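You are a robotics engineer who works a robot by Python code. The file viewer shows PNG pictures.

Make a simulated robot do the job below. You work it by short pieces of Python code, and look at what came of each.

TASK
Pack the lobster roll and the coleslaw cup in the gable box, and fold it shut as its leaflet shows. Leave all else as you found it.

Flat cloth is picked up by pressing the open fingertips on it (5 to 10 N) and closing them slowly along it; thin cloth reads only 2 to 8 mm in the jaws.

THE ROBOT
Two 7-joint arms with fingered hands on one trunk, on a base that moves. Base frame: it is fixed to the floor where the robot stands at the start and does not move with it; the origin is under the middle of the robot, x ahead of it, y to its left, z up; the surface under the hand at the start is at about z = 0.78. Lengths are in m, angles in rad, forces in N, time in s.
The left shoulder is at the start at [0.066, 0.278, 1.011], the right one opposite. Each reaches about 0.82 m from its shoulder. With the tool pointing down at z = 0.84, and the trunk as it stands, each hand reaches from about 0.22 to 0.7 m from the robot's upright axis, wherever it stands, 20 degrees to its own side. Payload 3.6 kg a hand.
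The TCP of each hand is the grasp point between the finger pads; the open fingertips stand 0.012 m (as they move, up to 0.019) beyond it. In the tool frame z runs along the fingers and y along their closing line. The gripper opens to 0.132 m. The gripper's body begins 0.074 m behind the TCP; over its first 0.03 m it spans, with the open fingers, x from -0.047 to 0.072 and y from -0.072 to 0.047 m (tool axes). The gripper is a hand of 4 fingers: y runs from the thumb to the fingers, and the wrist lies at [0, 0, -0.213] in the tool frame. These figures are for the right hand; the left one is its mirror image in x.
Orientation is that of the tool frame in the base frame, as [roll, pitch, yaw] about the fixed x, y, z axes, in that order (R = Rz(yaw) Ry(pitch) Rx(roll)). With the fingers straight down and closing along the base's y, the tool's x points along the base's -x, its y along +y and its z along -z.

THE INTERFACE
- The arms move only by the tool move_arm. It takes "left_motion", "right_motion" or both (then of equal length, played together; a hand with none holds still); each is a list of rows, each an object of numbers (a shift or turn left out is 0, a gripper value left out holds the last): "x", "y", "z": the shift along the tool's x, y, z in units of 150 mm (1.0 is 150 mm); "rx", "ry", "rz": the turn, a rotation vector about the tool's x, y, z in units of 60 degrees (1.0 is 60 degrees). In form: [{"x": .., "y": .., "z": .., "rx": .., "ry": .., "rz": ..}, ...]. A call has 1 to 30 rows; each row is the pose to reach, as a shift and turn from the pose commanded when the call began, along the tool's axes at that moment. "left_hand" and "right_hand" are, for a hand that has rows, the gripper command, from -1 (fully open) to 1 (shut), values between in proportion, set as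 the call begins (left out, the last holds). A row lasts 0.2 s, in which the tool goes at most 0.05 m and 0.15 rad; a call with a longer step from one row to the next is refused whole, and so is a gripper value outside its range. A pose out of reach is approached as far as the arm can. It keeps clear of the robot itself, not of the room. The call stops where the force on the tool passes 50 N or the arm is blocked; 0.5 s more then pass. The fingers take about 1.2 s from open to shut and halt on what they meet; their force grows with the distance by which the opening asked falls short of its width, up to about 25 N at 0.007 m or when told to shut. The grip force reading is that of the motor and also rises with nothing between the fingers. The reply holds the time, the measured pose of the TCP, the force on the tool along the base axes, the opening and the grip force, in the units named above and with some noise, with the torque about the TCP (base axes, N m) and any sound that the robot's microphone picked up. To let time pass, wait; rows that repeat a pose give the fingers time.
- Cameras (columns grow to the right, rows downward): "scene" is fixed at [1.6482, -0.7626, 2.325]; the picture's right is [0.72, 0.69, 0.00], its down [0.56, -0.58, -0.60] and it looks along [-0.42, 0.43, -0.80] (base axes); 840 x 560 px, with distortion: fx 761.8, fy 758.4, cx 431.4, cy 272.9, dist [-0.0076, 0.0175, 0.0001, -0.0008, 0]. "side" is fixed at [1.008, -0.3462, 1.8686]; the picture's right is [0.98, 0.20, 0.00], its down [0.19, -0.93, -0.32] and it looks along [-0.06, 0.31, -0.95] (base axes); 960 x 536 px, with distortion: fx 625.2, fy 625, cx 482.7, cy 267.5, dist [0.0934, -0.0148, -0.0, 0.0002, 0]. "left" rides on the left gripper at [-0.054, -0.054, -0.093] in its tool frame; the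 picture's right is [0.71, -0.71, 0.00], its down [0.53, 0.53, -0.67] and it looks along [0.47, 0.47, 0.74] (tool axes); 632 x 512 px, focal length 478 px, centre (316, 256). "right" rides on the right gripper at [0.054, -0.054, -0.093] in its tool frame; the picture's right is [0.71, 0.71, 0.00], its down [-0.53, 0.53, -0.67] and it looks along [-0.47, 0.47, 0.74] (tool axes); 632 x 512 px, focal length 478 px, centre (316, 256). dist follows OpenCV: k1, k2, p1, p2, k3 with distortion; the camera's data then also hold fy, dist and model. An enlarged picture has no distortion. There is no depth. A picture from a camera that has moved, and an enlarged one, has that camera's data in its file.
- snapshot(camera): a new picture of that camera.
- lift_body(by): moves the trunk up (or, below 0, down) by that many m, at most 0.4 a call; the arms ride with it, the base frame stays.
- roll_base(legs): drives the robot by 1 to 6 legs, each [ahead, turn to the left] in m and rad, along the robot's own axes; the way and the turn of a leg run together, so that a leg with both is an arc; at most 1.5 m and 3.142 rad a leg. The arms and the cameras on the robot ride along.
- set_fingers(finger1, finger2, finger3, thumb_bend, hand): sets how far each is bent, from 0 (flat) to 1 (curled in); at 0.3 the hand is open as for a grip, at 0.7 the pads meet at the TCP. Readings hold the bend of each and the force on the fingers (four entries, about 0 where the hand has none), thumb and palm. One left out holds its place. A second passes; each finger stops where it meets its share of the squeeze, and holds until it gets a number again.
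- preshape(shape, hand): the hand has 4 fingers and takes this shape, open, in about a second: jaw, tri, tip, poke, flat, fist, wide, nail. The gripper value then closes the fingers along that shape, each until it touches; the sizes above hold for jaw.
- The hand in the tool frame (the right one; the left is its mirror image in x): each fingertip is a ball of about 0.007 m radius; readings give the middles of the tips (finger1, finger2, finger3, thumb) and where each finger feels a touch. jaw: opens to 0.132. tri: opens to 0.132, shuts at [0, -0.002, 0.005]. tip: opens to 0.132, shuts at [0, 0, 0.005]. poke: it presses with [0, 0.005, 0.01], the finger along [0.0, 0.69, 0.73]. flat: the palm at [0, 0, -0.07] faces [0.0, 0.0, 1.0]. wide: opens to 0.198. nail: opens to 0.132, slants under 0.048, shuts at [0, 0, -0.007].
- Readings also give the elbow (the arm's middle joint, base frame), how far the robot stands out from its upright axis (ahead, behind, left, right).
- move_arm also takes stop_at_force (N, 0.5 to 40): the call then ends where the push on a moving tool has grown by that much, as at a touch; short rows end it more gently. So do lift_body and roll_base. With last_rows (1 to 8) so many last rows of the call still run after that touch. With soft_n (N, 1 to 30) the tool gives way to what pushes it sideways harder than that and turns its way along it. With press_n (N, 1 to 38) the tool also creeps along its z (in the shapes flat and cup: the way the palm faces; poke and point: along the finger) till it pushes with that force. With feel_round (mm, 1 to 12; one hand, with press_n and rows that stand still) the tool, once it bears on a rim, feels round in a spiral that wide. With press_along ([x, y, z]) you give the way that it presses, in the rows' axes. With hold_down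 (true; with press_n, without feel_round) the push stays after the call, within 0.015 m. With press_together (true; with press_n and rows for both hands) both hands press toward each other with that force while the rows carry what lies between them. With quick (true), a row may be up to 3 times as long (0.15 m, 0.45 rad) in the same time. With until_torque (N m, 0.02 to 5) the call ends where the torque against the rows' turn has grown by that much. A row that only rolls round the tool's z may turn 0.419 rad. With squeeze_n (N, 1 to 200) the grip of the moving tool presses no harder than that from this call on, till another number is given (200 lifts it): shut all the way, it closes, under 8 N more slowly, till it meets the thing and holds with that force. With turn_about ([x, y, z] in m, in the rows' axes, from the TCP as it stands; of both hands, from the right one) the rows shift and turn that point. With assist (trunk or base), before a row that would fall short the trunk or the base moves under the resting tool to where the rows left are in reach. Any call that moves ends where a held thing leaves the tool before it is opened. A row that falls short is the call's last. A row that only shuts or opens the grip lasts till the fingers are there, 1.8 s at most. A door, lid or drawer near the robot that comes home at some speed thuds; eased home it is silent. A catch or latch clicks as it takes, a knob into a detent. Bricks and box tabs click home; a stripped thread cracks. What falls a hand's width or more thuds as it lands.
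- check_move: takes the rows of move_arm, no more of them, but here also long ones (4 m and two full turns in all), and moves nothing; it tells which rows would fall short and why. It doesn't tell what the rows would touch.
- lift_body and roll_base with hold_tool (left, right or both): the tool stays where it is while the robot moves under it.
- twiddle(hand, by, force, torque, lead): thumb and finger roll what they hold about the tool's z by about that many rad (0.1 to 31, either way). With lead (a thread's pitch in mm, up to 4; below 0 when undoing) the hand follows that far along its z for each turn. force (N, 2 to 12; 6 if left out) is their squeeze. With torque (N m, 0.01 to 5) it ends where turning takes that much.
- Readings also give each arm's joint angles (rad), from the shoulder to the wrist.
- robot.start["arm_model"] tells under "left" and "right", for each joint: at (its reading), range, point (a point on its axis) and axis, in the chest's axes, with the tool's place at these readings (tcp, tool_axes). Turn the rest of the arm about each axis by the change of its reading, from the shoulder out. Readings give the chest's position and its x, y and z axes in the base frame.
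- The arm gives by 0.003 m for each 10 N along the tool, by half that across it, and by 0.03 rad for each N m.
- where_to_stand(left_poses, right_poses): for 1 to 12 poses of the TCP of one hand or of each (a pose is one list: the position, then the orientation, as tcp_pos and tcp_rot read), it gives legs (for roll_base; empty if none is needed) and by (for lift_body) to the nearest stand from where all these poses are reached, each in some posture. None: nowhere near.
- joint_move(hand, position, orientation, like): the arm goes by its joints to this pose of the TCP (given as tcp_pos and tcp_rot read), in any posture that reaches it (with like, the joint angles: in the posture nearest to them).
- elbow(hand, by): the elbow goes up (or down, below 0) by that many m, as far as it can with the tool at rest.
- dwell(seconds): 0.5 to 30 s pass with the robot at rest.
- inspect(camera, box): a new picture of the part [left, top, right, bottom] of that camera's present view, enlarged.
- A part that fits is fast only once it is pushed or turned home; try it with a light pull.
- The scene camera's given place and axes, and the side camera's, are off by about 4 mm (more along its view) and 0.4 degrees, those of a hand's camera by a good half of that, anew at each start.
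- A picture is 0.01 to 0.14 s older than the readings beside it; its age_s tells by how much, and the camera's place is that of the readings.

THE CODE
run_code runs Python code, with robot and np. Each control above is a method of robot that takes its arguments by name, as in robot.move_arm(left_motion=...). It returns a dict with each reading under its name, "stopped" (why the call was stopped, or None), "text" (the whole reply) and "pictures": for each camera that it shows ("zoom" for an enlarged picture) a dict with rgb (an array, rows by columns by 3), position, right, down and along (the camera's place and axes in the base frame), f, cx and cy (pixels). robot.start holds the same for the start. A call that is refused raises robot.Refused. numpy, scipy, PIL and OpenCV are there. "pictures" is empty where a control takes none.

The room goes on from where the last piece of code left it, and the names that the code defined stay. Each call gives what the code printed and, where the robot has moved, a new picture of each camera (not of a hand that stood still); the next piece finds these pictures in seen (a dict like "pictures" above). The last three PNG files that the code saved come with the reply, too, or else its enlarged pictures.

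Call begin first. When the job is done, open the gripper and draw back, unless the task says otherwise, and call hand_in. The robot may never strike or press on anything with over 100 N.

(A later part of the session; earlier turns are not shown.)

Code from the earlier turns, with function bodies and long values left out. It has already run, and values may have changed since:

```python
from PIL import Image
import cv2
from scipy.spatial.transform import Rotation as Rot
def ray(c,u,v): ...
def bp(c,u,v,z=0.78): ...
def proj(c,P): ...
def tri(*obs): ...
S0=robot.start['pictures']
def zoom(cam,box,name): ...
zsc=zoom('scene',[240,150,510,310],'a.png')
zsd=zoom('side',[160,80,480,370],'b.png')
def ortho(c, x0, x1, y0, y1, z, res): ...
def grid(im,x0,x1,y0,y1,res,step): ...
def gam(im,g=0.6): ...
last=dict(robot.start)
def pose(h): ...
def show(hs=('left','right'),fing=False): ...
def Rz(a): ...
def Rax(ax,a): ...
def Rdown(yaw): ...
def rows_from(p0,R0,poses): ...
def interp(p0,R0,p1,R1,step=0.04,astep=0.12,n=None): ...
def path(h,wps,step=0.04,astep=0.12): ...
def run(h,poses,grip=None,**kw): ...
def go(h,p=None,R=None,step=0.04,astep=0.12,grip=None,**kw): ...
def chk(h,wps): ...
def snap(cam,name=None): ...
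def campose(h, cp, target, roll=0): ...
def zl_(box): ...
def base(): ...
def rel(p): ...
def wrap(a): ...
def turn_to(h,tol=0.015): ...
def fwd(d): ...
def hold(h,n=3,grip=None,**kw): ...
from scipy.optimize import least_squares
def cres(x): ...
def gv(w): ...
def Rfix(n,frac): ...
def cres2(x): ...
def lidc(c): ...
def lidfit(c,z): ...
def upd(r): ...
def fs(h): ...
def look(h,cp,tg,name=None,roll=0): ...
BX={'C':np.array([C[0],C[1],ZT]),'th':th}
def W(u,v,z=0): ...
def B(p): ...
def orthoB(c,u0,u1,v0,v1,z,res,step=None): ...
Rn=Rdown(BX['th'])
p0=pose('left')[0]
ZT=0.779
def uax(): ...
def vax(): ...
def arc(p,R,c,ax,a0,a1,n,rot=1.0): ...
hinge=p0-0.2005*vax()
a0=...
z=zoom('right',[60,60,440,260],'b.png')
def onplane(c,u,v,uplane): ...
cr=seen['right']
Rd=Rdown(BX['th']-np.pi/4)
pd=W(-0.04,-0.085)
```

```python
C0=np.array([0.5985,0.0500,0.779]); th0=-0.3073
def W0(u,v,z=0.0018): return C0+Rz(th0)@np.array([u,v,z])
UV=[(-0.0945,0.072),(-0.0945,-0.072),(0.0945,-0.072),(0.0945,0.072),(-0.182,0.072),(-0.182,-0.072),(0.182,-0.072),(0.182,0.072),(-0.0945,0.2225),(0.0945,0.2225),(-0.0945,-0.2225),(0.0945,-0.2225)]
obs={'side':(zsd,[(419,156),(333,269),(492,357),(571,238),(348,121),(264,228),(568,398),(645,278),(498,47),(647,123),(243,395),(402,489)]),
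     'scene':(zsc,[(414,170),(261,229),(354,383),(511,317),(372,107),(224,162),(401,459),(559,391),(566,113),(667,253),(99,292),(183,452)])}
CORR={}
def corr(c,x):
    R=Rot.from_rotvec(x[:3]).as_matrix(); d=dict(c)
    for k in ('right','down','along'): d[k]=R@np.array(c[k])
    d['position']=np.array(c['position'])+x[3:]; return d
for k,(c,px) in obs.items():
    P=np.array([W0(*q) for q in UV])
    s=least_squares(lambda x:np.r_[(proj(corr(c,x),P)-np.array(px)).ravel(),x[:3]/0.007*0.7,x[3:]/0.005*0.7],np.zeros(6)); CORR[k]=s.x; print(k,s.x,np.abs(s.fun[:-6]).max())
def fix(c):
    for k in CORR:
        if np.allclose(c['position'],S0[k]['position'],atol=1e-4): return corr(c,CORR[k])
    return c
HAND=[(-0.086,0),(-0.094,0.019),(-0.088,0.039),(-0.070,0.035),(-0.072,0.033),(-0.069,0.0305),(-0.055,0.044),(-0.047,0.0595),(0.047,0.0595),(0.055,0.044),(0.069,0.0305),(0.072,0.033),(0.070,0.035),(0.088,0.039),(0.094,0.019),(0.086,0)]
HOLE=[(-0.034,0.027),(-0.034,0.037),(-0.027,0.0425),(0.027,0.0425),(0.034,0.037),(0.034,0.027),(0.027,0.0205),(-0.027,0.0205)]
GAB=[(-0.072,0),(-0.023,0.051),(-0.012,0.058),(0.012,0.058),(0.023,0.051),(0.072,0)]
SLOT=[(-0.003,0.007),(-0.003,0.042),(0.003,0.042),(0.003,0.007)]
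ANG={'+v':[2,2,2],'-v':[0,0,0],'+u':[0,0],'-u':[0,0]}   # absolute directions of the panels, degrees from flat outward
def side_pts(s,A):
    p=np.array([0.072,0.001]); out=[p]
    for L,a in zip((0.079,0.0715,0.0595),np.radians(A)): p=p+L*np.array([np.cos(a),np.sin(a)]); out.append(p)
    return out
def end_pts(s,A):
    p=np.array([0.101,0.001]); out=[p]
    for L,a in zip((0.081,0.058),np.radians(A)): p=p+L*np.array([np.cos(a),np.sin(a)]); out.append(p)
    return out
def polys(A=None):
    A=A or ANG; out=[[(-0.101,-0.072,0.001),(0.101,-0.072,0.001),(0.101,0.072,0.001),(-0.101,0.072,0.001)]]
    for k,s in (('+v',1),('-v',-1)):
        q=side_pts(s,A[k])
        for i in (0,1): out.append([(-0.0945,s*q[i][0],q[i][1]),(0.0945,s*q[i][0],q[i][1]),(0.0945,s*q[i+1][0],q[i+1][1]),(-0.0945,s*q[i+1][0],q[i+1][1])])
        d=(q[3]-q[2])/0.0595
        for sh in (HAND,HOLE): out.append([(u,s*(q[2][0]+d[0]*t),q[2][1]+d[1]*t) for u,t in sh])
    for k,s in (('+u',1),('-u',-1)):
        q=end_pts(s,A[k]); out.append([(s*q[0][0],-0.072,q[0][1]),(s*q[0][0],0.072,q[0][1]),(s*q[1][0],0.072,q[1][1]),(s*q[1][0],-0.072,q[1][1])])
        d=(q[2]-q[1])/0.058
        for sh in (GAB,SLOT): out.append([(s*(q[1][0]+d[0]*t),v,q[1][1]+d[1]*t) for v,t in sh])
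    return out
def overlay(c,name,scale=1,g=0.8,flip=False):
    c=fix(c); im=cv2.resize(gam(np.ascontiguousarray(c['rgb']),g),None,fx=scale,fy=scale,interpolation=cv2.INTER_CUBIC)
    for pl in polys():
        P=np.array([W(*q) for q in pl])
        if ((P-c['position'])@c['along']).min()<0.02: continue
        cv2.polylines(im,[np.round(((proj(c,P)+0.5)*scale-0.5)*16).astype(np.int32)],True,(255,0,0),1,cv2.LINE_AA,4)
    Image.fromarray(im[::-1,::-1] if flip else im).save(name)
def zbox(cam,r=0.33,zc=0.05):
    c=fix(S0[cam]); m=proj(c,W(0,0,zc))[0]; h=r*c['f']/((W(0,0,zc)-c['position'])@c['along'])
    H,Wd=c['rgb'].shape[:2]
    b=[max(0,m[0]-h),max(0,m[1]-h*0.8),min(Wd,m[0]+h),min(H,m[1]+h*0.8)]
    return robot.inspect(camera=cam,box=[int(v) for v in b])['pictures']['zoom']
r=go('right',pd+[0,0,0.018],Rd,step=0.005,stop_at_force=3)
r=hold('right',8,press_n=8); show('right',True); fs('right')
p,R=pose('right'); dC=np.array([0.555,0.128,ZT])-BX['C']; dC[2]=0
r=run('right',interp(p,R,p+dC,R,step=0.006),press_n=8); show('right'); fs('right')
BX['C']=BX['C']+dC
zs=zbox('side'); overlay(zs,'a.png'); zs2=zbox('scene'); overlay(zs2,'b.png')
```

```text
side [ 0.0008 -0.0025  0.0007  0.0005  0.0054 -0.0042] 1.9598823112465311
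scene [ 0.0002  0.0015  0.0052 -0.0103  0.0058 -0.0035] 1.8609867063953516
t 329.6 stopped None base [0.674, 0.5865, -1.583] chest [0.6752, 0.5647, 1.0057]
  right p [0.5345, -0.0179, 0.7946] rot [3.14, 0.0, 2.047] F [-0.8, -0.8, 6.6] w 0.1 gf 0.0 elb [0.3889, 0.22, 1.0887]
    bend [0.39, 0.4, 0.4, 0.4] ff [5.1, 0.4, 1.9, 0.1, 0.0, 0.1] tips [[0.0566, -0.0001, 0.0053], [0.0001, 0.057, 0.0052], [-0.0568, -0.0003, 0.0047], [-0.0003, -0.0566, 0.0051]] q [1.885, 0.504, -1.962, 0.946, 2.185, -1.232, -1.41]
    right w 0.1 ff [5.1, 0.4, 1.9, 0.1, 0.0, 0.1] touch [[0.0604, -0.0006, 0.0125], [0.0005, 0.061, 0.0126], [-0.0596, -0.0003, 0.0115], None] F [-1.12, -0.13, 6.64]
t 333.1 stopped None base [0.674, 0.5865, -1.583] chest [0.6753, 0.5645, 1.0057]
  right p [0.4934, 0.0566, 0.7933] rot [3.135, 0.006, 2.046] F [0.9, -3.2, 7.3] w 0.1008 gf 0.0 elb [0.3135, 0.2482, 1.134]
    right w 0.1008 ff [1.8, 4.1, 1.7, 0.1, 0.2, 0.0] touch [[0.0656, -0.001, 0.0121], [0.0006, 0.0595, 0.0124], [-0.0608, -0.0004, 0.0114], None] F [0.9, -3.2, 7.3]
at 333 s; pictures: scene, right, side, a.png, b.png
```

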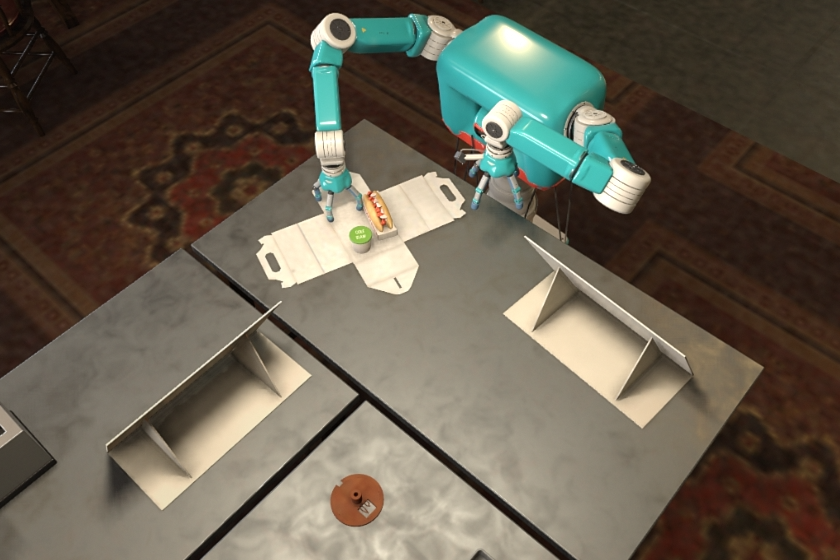

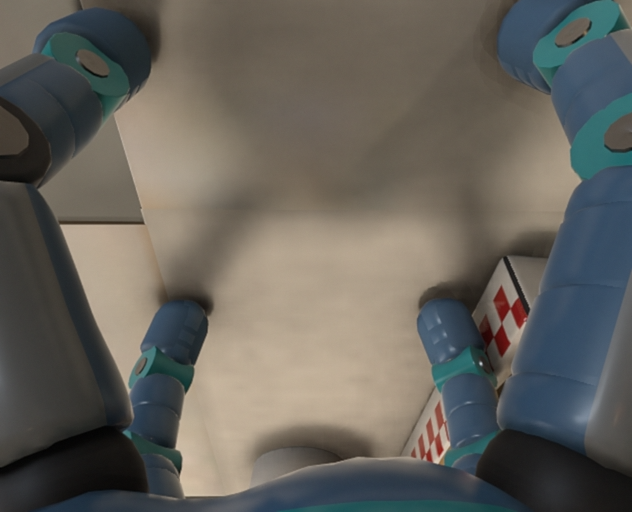

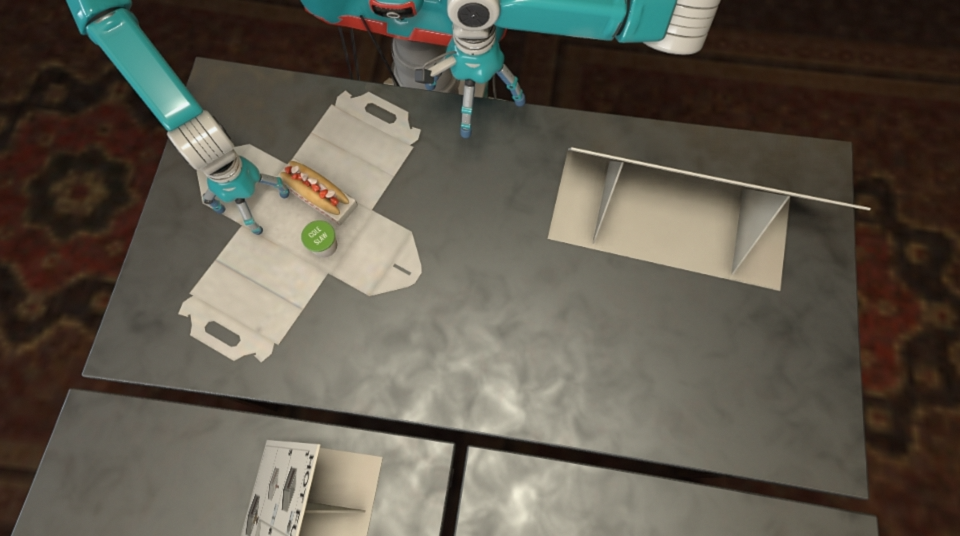

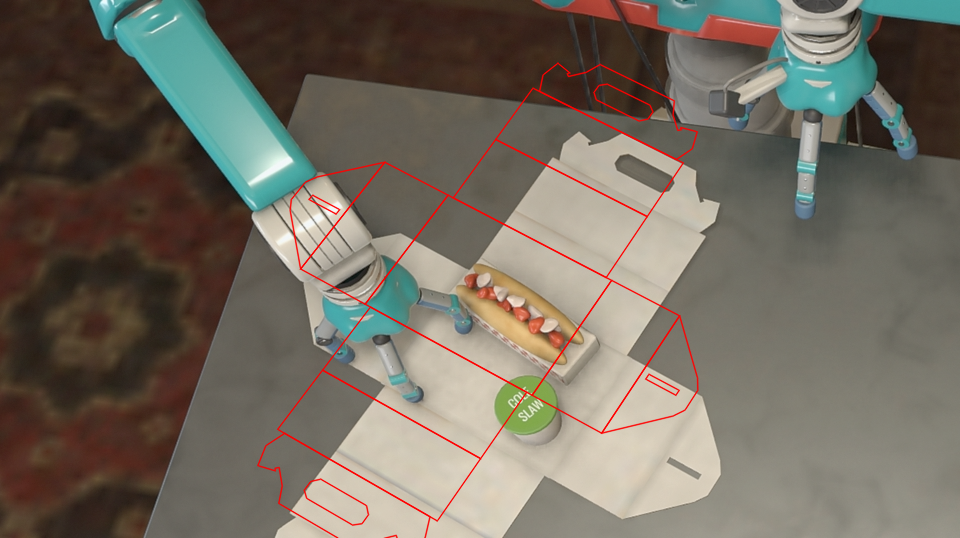

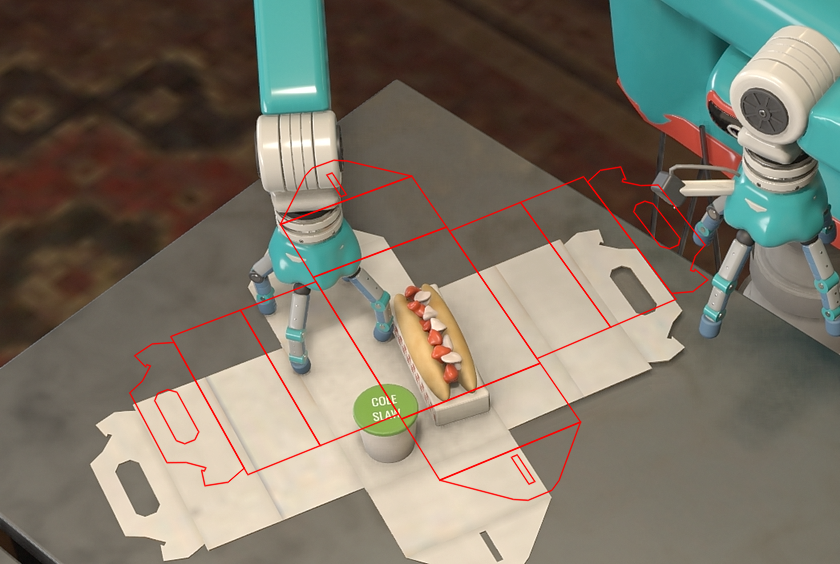

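```python
BX['C']=BX['C']-dC
p,R=pose('right')
go('right',p+[0,0,0.006],step=0.003); go('right',p+[-0.008,-0.004,0.10],step=0.02)
upd(robot.preshape(shape='wide',hand='right'))
c1=look('right',[0.54,0.12,1.13],[0.60,0.06,0.78])
Image.fromarray(orthoB(c1,-0.22,0.22,-0.18,0.24,0.0018,0.0005,0.05)).save('a.png')
Image.fromarray(orthoB(c1,-0.12,0.12,-0.1,0.12,0.028,0.0003,0.02)).save('b.png')
```

```text
off by 0.0052  about the tool's z of: [4.538, -1.92]
trunk travel left (down, up): [-0.284, 0.392]
robot x, y, heading: [0.674, 0.5865, -1.583]
stands out: [0.598, 0.256, 0.542, 0.442]
chest position: [0.6751, 0.5642, 1.0057]
chest axes: [[-0.0079, -0.994, -0.1092], [1.0, -0.0079, 0.0], [-0.0008, -0.1092, 0.994]]
off by 0.0045 the tool's z of: [4.014, -2.094]
trunk travel left (down, up): [-0.284, 0.392]
robot x, y, heading: [0.674, 0.5865, -1.583]
stands out: [0.617, 0.255, 0.542, 0.342]
chest position: [0.6754, 0.5652, 1.0083]
chest axes: [[-0.0079, -0.9941, -0.1083], [1.0, -0.0079, -0.0001], [-0.0008, -0.1083, 0.9941]]
at 339 s; pictures: scene, right, side, a.png, b.png
```

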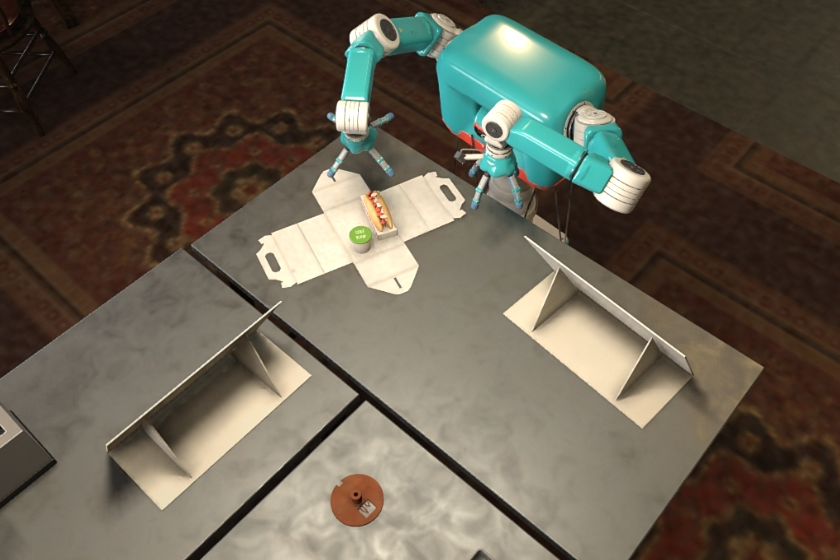

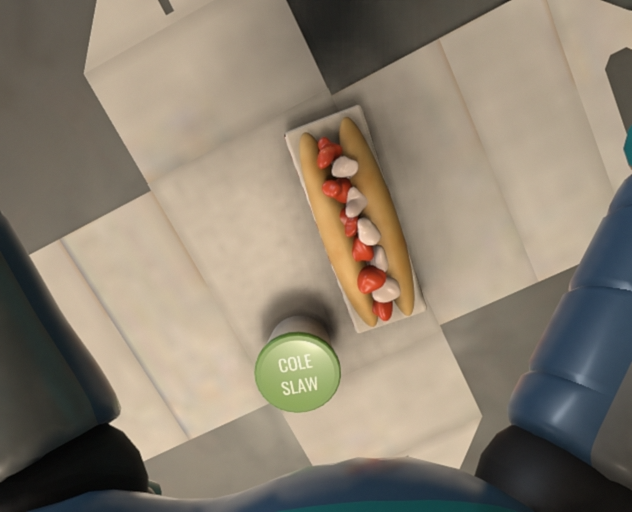

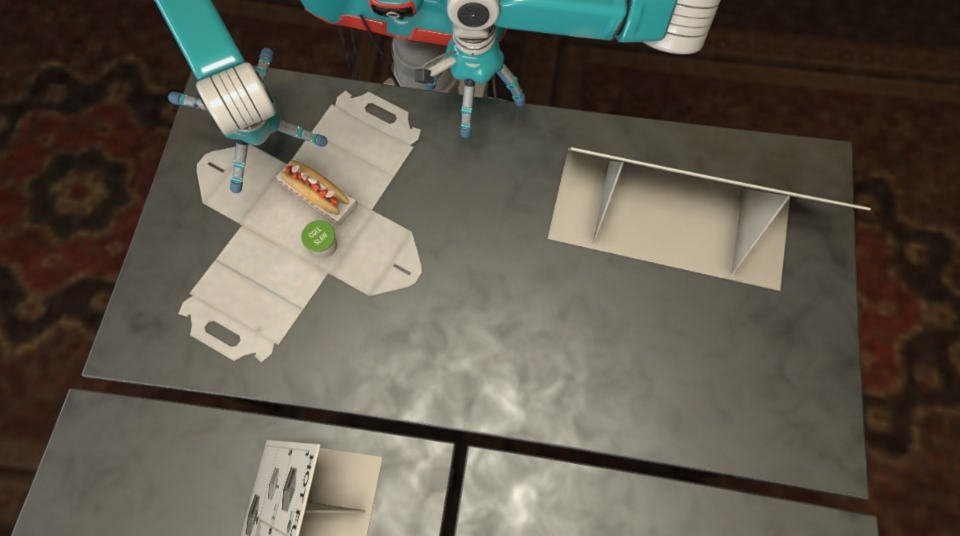

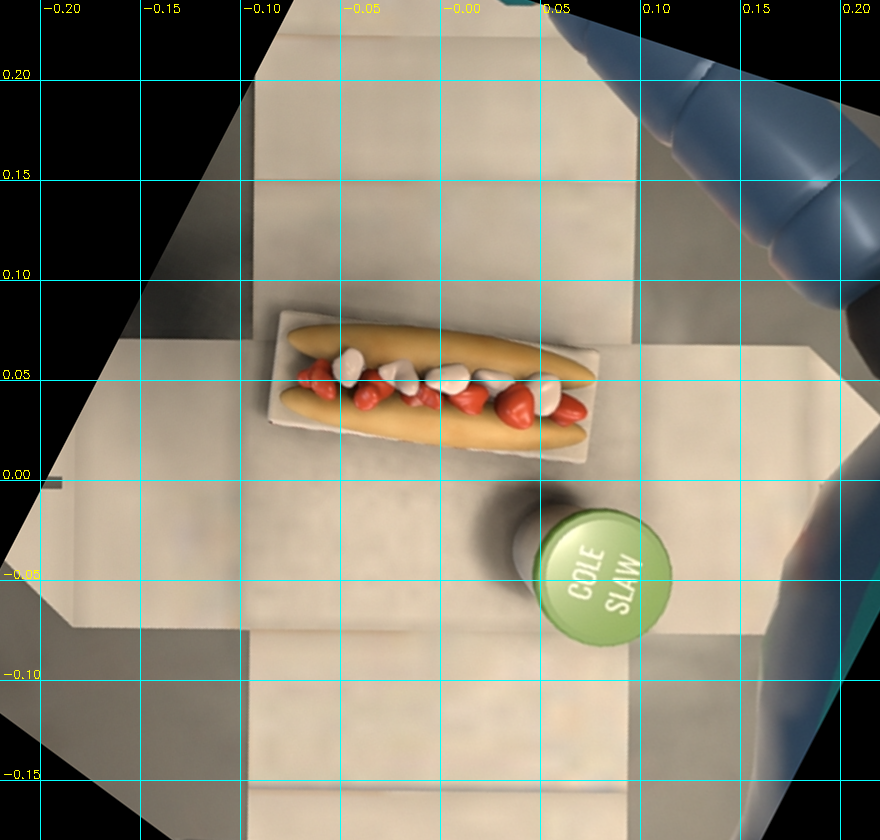

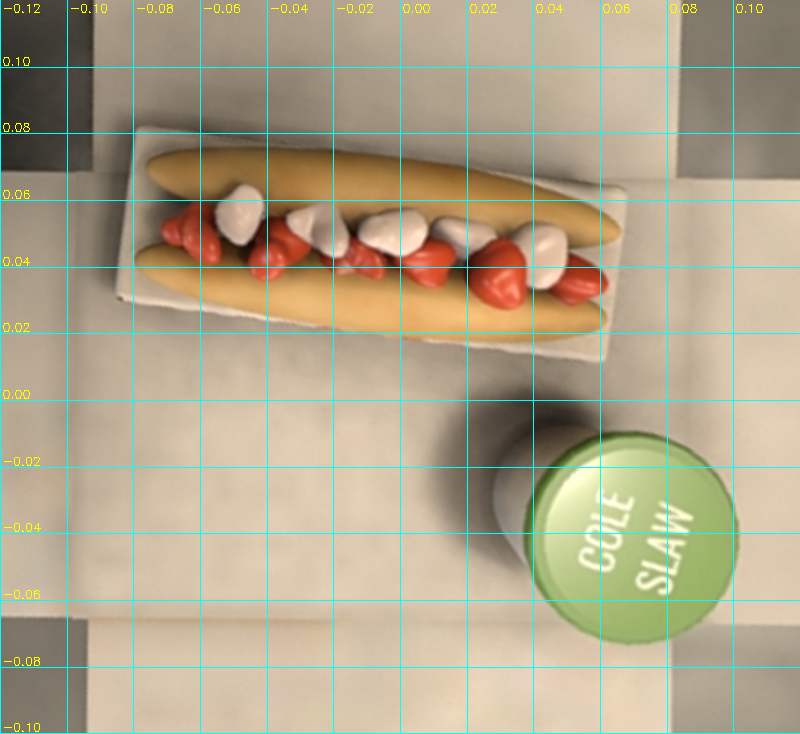

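```python
BX['C']=W(0,-0.0034); BX['th']+=-0.012
upd(robot.preshape(shape='jaw',hand='right'))
def TB(R): return Rz(BX['th'])@R
Rpu=Rax(uax(),np.radians(6))@Rdown(BX['th'])
tip=np.array([0,-0.073,0.005])
def at(pt,R,tip): return np.array(pt)-R@np.array(tip)
print(B(at(W(-0.034,0.10,0.016),Rpu,tip)))
go('right',at(W(-0.034,0.105,0.09),Rpu,tip),Rpu)
go('right',at(W(-0.034,0.100,0.016),Rpu,tip),Rpu,step=0.01,stop_at_force=2); show('right',True)
go('right',at(W(-0.034,0.066,0.016),Rpu,tip),Rpu,step=0.003); show('right',True); fs('right')
go('right',at(W(-0.034,0.085,0.02),Rpu,tip),Rpu,step=0.01)
go('right',at(W(-0.034,0.095,0.12),Rpu,tip),Rpu)
upd(robot.preshape(shape='wide',hand='right'))
c1=look('right',[0.54,0.12,1.13],[0.60,0.06,0.78])
Image.fromarray(orthoB(c1,-0.22,0.22,-0.18,0.24,0.0018,0.0005,0.05)).save('a.png')
Image.fromarray(orthoB(c1,-0.12,0.12,-0.1,0.12,0.028,0.0003,0.02)).save('b.png')
```

```text
[-0.034   0.1721  0.0286]
t 346.5 stopped None base [0.674, 0.5865, -1.583] chest [0.6746, 0.565, 1.0053]
  right p [0.6186, 0.2221, 0.8088] rot [3.036, -0.002, 2.82] F [-1.5, 0.1, -0.8] w 0.1308 gf 0.0 elb [0.3593, 0.2437, 1.1524]
    bend [0.3, 0.29, 0.3, 0.29] ff [0.0, 0.1, 0.1, 0.0, 0.0, 0.0] tips [[0.0723, -0.0001, 0.005], [-0.0001, 0.073, 0.0044], [-0.0723, -0.0005, 0.0045], [0.0001, -0.073, 0.0049]] q [2.054, 0.663, -1.803, 1.932, 2.007, -1.047, -1.363]
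t 349.1 stopped None base [0.674, 0.5865, -1.583] chest [0.6758, 0.5658, 1.0082]
  right p [0.6095, 0.1885, 0.8071] rot [3.036, 0.004, 2.83] F [0.5, 1.2, 0.3] w 0.1309 gf 0.1 elb [0.3536, 0.24, 1.1461]
    bend [0.3, 0.29, 0.3, 0.29] ff [0.0, 0.0, 0.1, 0.0, 0.9, 0.0] tips [[0.0723, -0.0001, 0.005], [-0.0001, 0.073, 0.0044], [-0.0723, -0.0005, 0.0045], [0.0001, -0.073, 0.0049]] q [2.009, 0.677, -1.812, 1.836, 2.012, -1.075, -1.484]
    right w 0.1309 ff [0.0, 0.0, 0.1, 0.0, 0.9, 0.0] touch [None, None, None, [-0.004, -0.0784, 0.0034]] F [0.5, 1.2, 0.3]
at 355 s; pictures: scene, right, side, a.png, b.png
```

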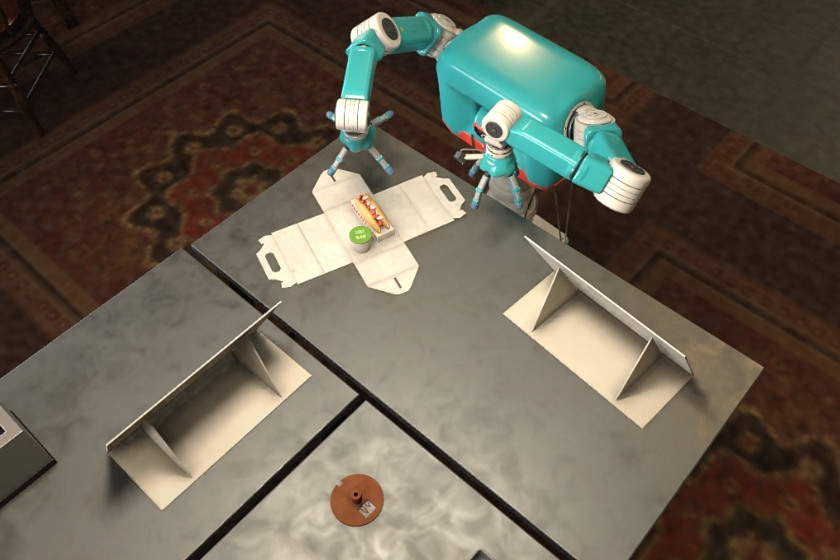

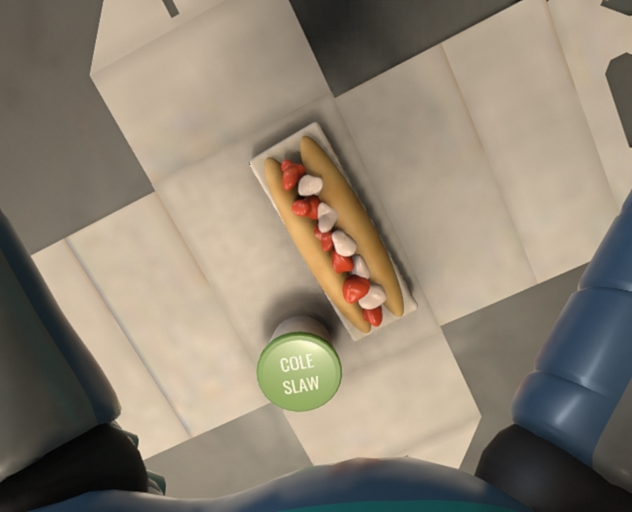

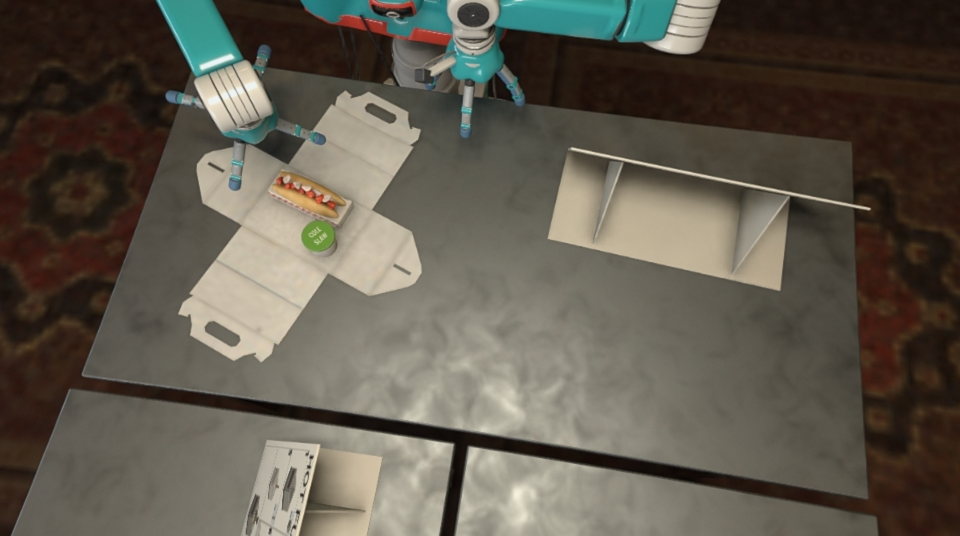

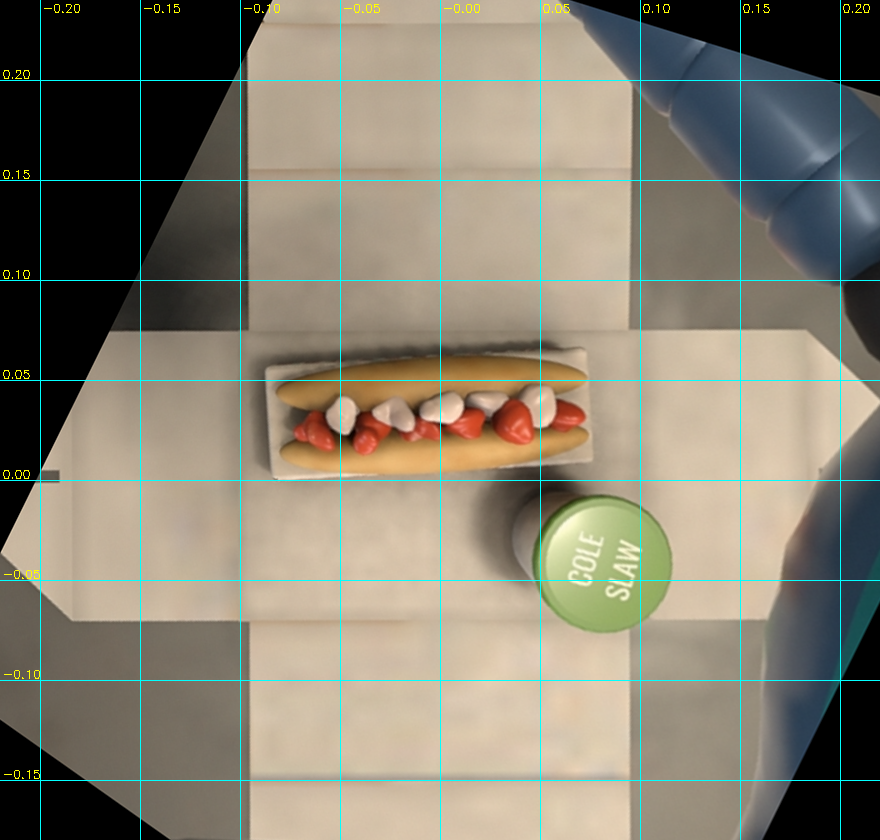

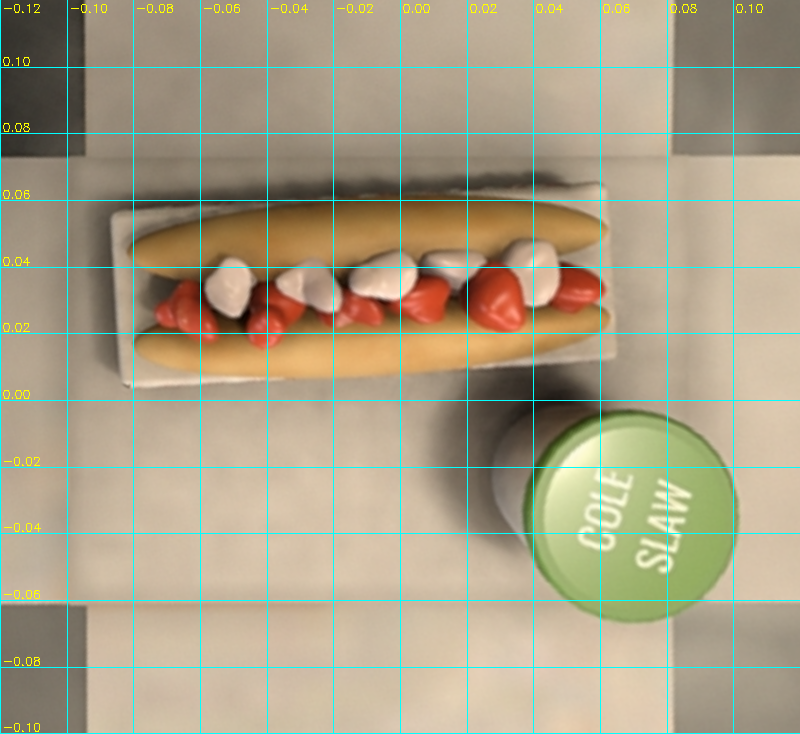

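```python
BX['C']=W(-0.0005,0.002)
go('right',W(-0.125,-0.02,0.13),Rdown(BX['th']-np.pi/2))
hold('right',1,squeeze_n=25)
hold('right',3,grip=gv(0.132*0.86)); show('right',True)
Rd=Rdown(BX['th']-np.pi/2); pd=W(-0.115,-0.035)
go('right',pd+[0,0,0.03],Rd,step=0.02); show('right',True)
```

```text
t 358.2 stopped None base [0.674, 0.5865, -1.583] chest [0.6756, 0.5656, 1.0061]
  right p [0.4722, 0.0697, 0.9081] rot [-3.141, -0.003, 1.254] F [0.0, -0.8, -0.6] w 0.1698 gf 0.0 elb [0.306, 0.2898, 1.2091]
    bend [0.12, 0.12, 0.12, 0.07] ff [0.0, 0.0, 0.1, 0.0, 0.0, 0.0] tips [[0.0907, -0.0002, -0.0068], [0.0001, 0.0909, -0.007], [-0.0908, 0.0001, -0.0067], [0.0007, -0.0907, -0.0079]] q [2.26, 0.883, -2.129, 1.531, 2.29, -1.197, -0.522]
t 359.9 stopped None base [0.674, 0.5865, -1.583] chest [0.6754, 0.5656, 1.0051]
  right p [0.4747, 0.0526, 0.8094] rot [-3.139, 0.001, 1.243] F [0.6, -0.2, -0.6] w 0.1698 gf 0.0 elb [0.3204, 0.2559, 1.1604]
    bend [0.12, 0.12, 0.12, 0.07] ff [0.0, 0.0, 0.0, 0.0, 0.1, 0.0] tips [[0.0907, -0.0002, -0.0068], [0.0001, 0.0909, -0.007], [-0.0908, 0.0001, -0.0067], [0.0007, -0.0907, -0.0079]] q [2.091, 0.778, -2.175, 1.492, 2.218, -1.012, -0.494]
at 360 s; pictures: scene, right, side
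```

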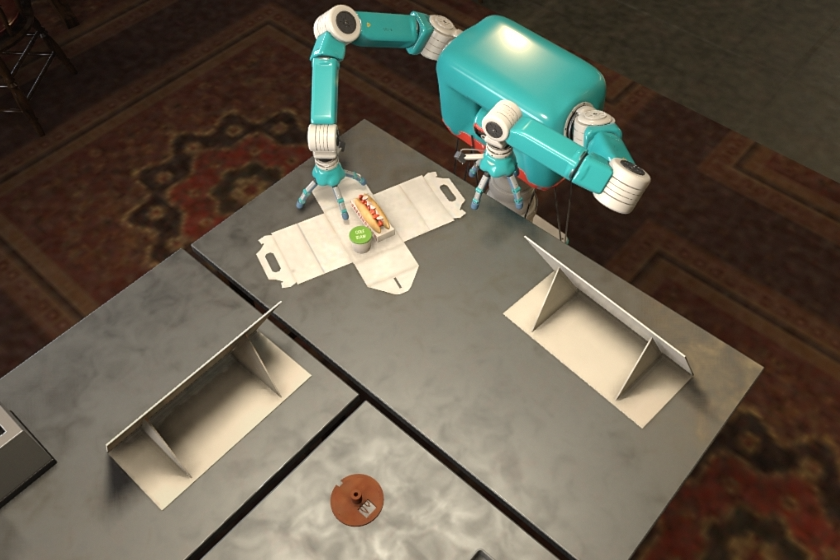

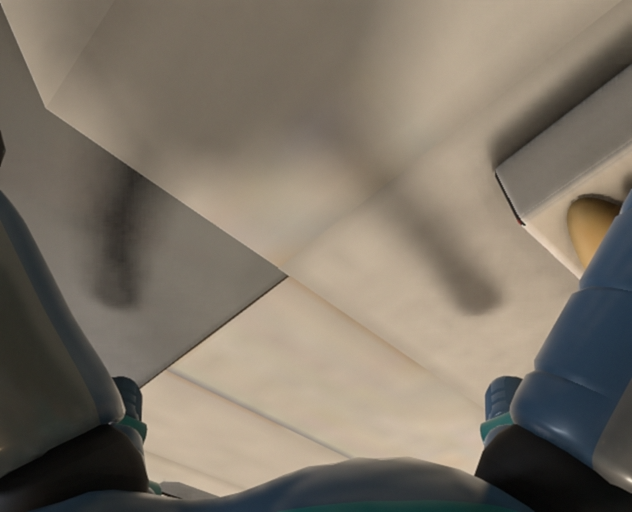

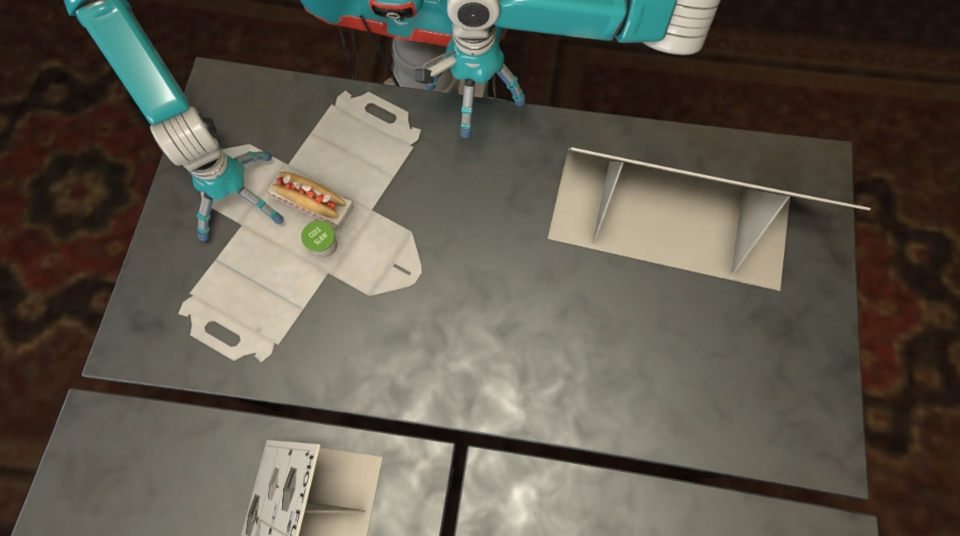

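```python
go('right',pd+[0,0,0.008],Rd,step=0.005,stop_at_force=3)
r=hold('right',10,press_n=8); show('right',True); fs('right')
ca=snap('right','a.png')
p,R=pose('right'); d=np.array([-0.4,0.9,0])*0.012
r=run('right',interp(p,R,p+d,R,step=0.002),press_n=8); show('right'); fs('right')
cb=snap('right','b.png')
```

```text
t 363.7 stopped None base [0.674, 0.5865, -1.583] chest [0.6752, 0.5661, 1.0058]
  right p [0.4795, 0.0516, 0.7799] rot [3.138, 0.0, 1.257] F [0.1, 1.0, 9.9] w 0.1726 gf 6.3 elb [0.323, 0.2447, 1.1409]
    bend [0.09, 0.1, 0.11, 0.06] ff [2.5, 2.9, 1.3, 0.1, 3.3, 0.0] tips [[0.0924, 0.0004, -0.0077], [-0.0008, 0.0918, -0.0073], [-0.0916, 0.0003, -0.0059], [0.0008, -0.0921, -0.0076]] q [2.026, 0.75, -2.166, 1.473, 2.183, -0.967, -0.489]
    right w 0.1726 ff [2.5, 2.9, 1.3, 0.1, 3.3, 0.0] touch [[0.0927, 0.0003, -0.0035], [0.0003, 0.093, -0.0024], [-0.0917, -0.0002, -0.0002], [-0.0002, -0.0915, -0.0031]] F [-0.45, -0.49, 5.81]
t 365.4 stopped None base [0.674, 0.5865, -1.583] chest [0.6752, 0.5658, 1.0057]
  right p [0.4749, 0.0617, 0.7804] rot [3.137, -0.002, 1.253] F [2.0, -1.0, 6.7] w 0.1699 gf 1.6 elb [0.3141, 0.2474, 1.15]
    right w 0.1699 ff [2.1, 1.6, 0.6, 0.0, 2.6, 0.0] touch [[0.091, 0.0, -0.0021], [0.0005, 0.0914, -0.0022], [-0.0898, 0.0001, -0.0001], [-0.0003, -0.0912, -0.0027]] F [2.0, -1.0, 6.7]
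at 365 s; pictures: scene, right, side, a.png, b.png
```

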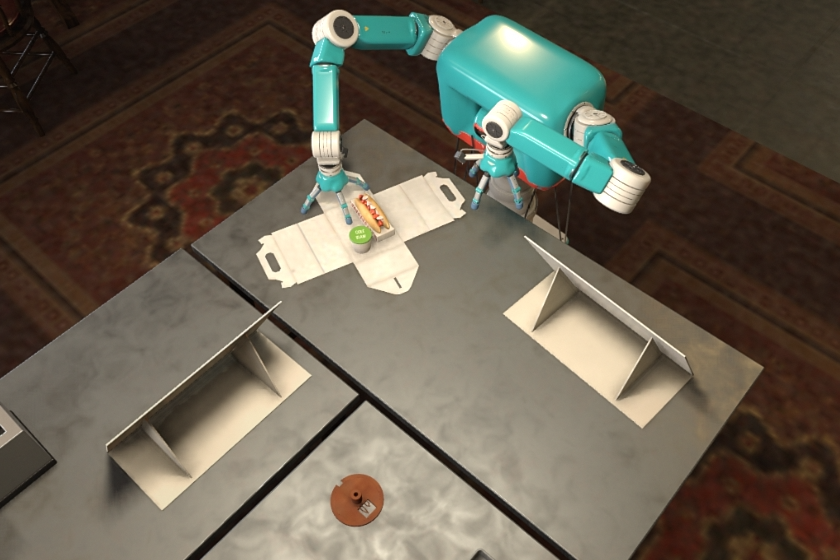

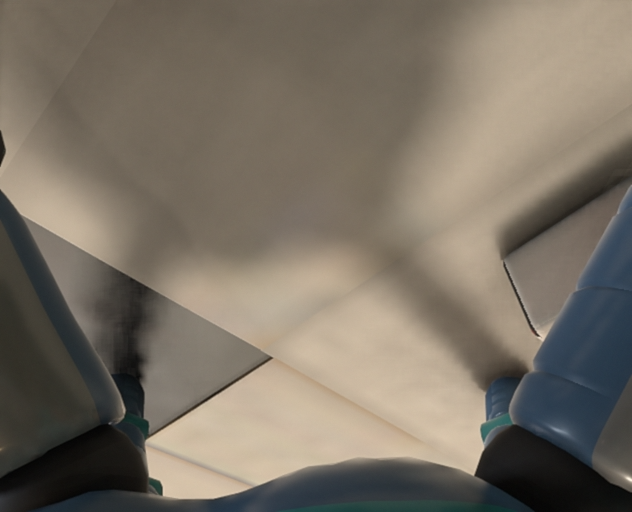

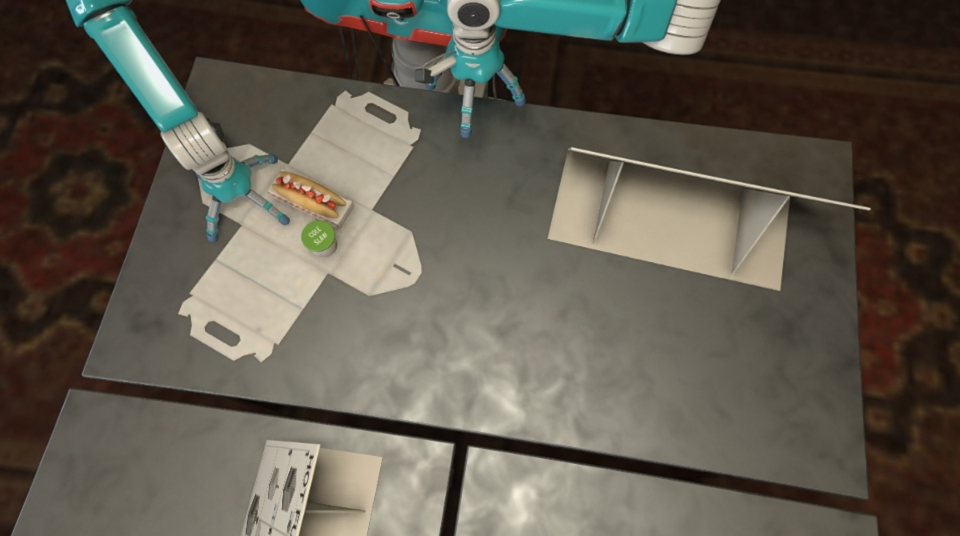

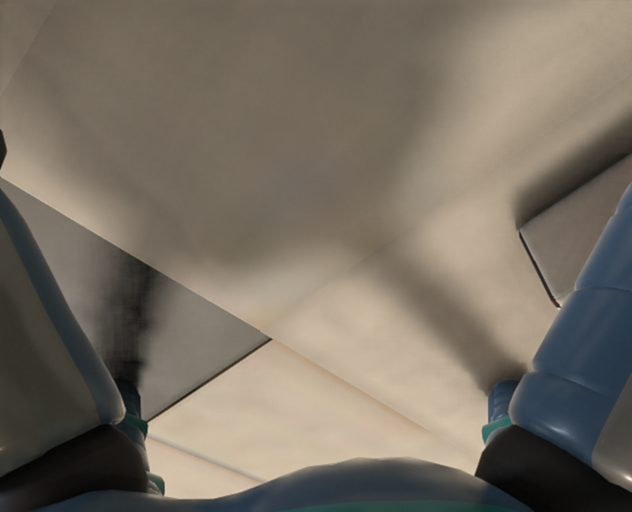

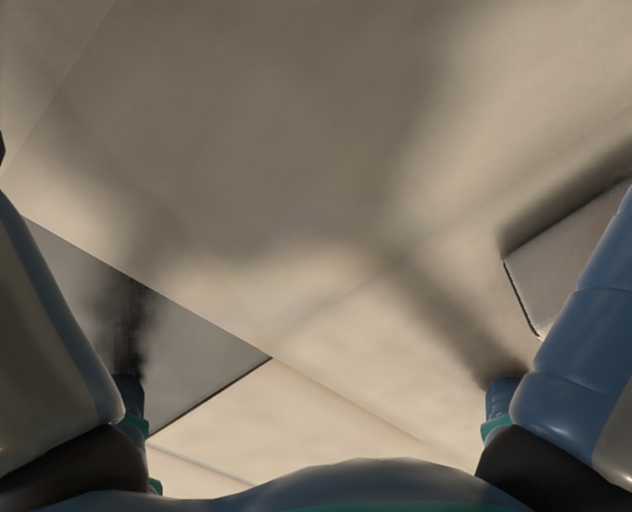

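```python
p,R=pose('right')
go('right',p+[0,0,0.01],step=0.004); go('right',p+[-0.01,0.0,0.16],step=0.03)
upd(robot.preshape(shape='jaw',hand='right'))
fwd(base()[1]-0.72); print(base())
tip2=np.array([0,0.073,0.005])
Rh=Rax(uax(),np.radians(-10))@Rdown(BX['th'])
go('right',at(W(-0.005,0.254,0.10),Rh,tip2),Rh)
go('right',at(W(-0.005,0.254,0.03),Rh,tip2),Rh,step=0.015); show('right',True)
overlay(snap('right'),'a.png',2)
```

```text
STOPPED stopped in row 3 (right hand): the held thing left the tool; the commanded pose is now the measured one
[ 0.682   0.7212 -1.579 ]
t 377.1 stopped None base [0.682, 0.7207, -1.581] chest [0.6766, 0.697, 1.0045]
  right p [0.6501, 0.2247, 0.8285] rot [-2.964, -0.003, 2.822] F [0.2, -0.3, 0.5] w 0.1311 gf 0.1 elb [0.421, 0.369, 1.155]
    bend [0.3, 0.3, 0.3, 0.28] ff [0.0, 0.1, 0.0, 0.1, 0.1, 0.0] tips [[0.0731, -0.0003, 0.0047], [0.0005, 0.073, 0.0057], [-0.0737, -0.0007, 0.0047], [0.0006, -0.0721, 0.004]] q [2.11, 0.478, -1.868, 1.531, 1.908, -1.117, -1.492]
at 377 s; pictures: scene, right, left, side, a.png
```

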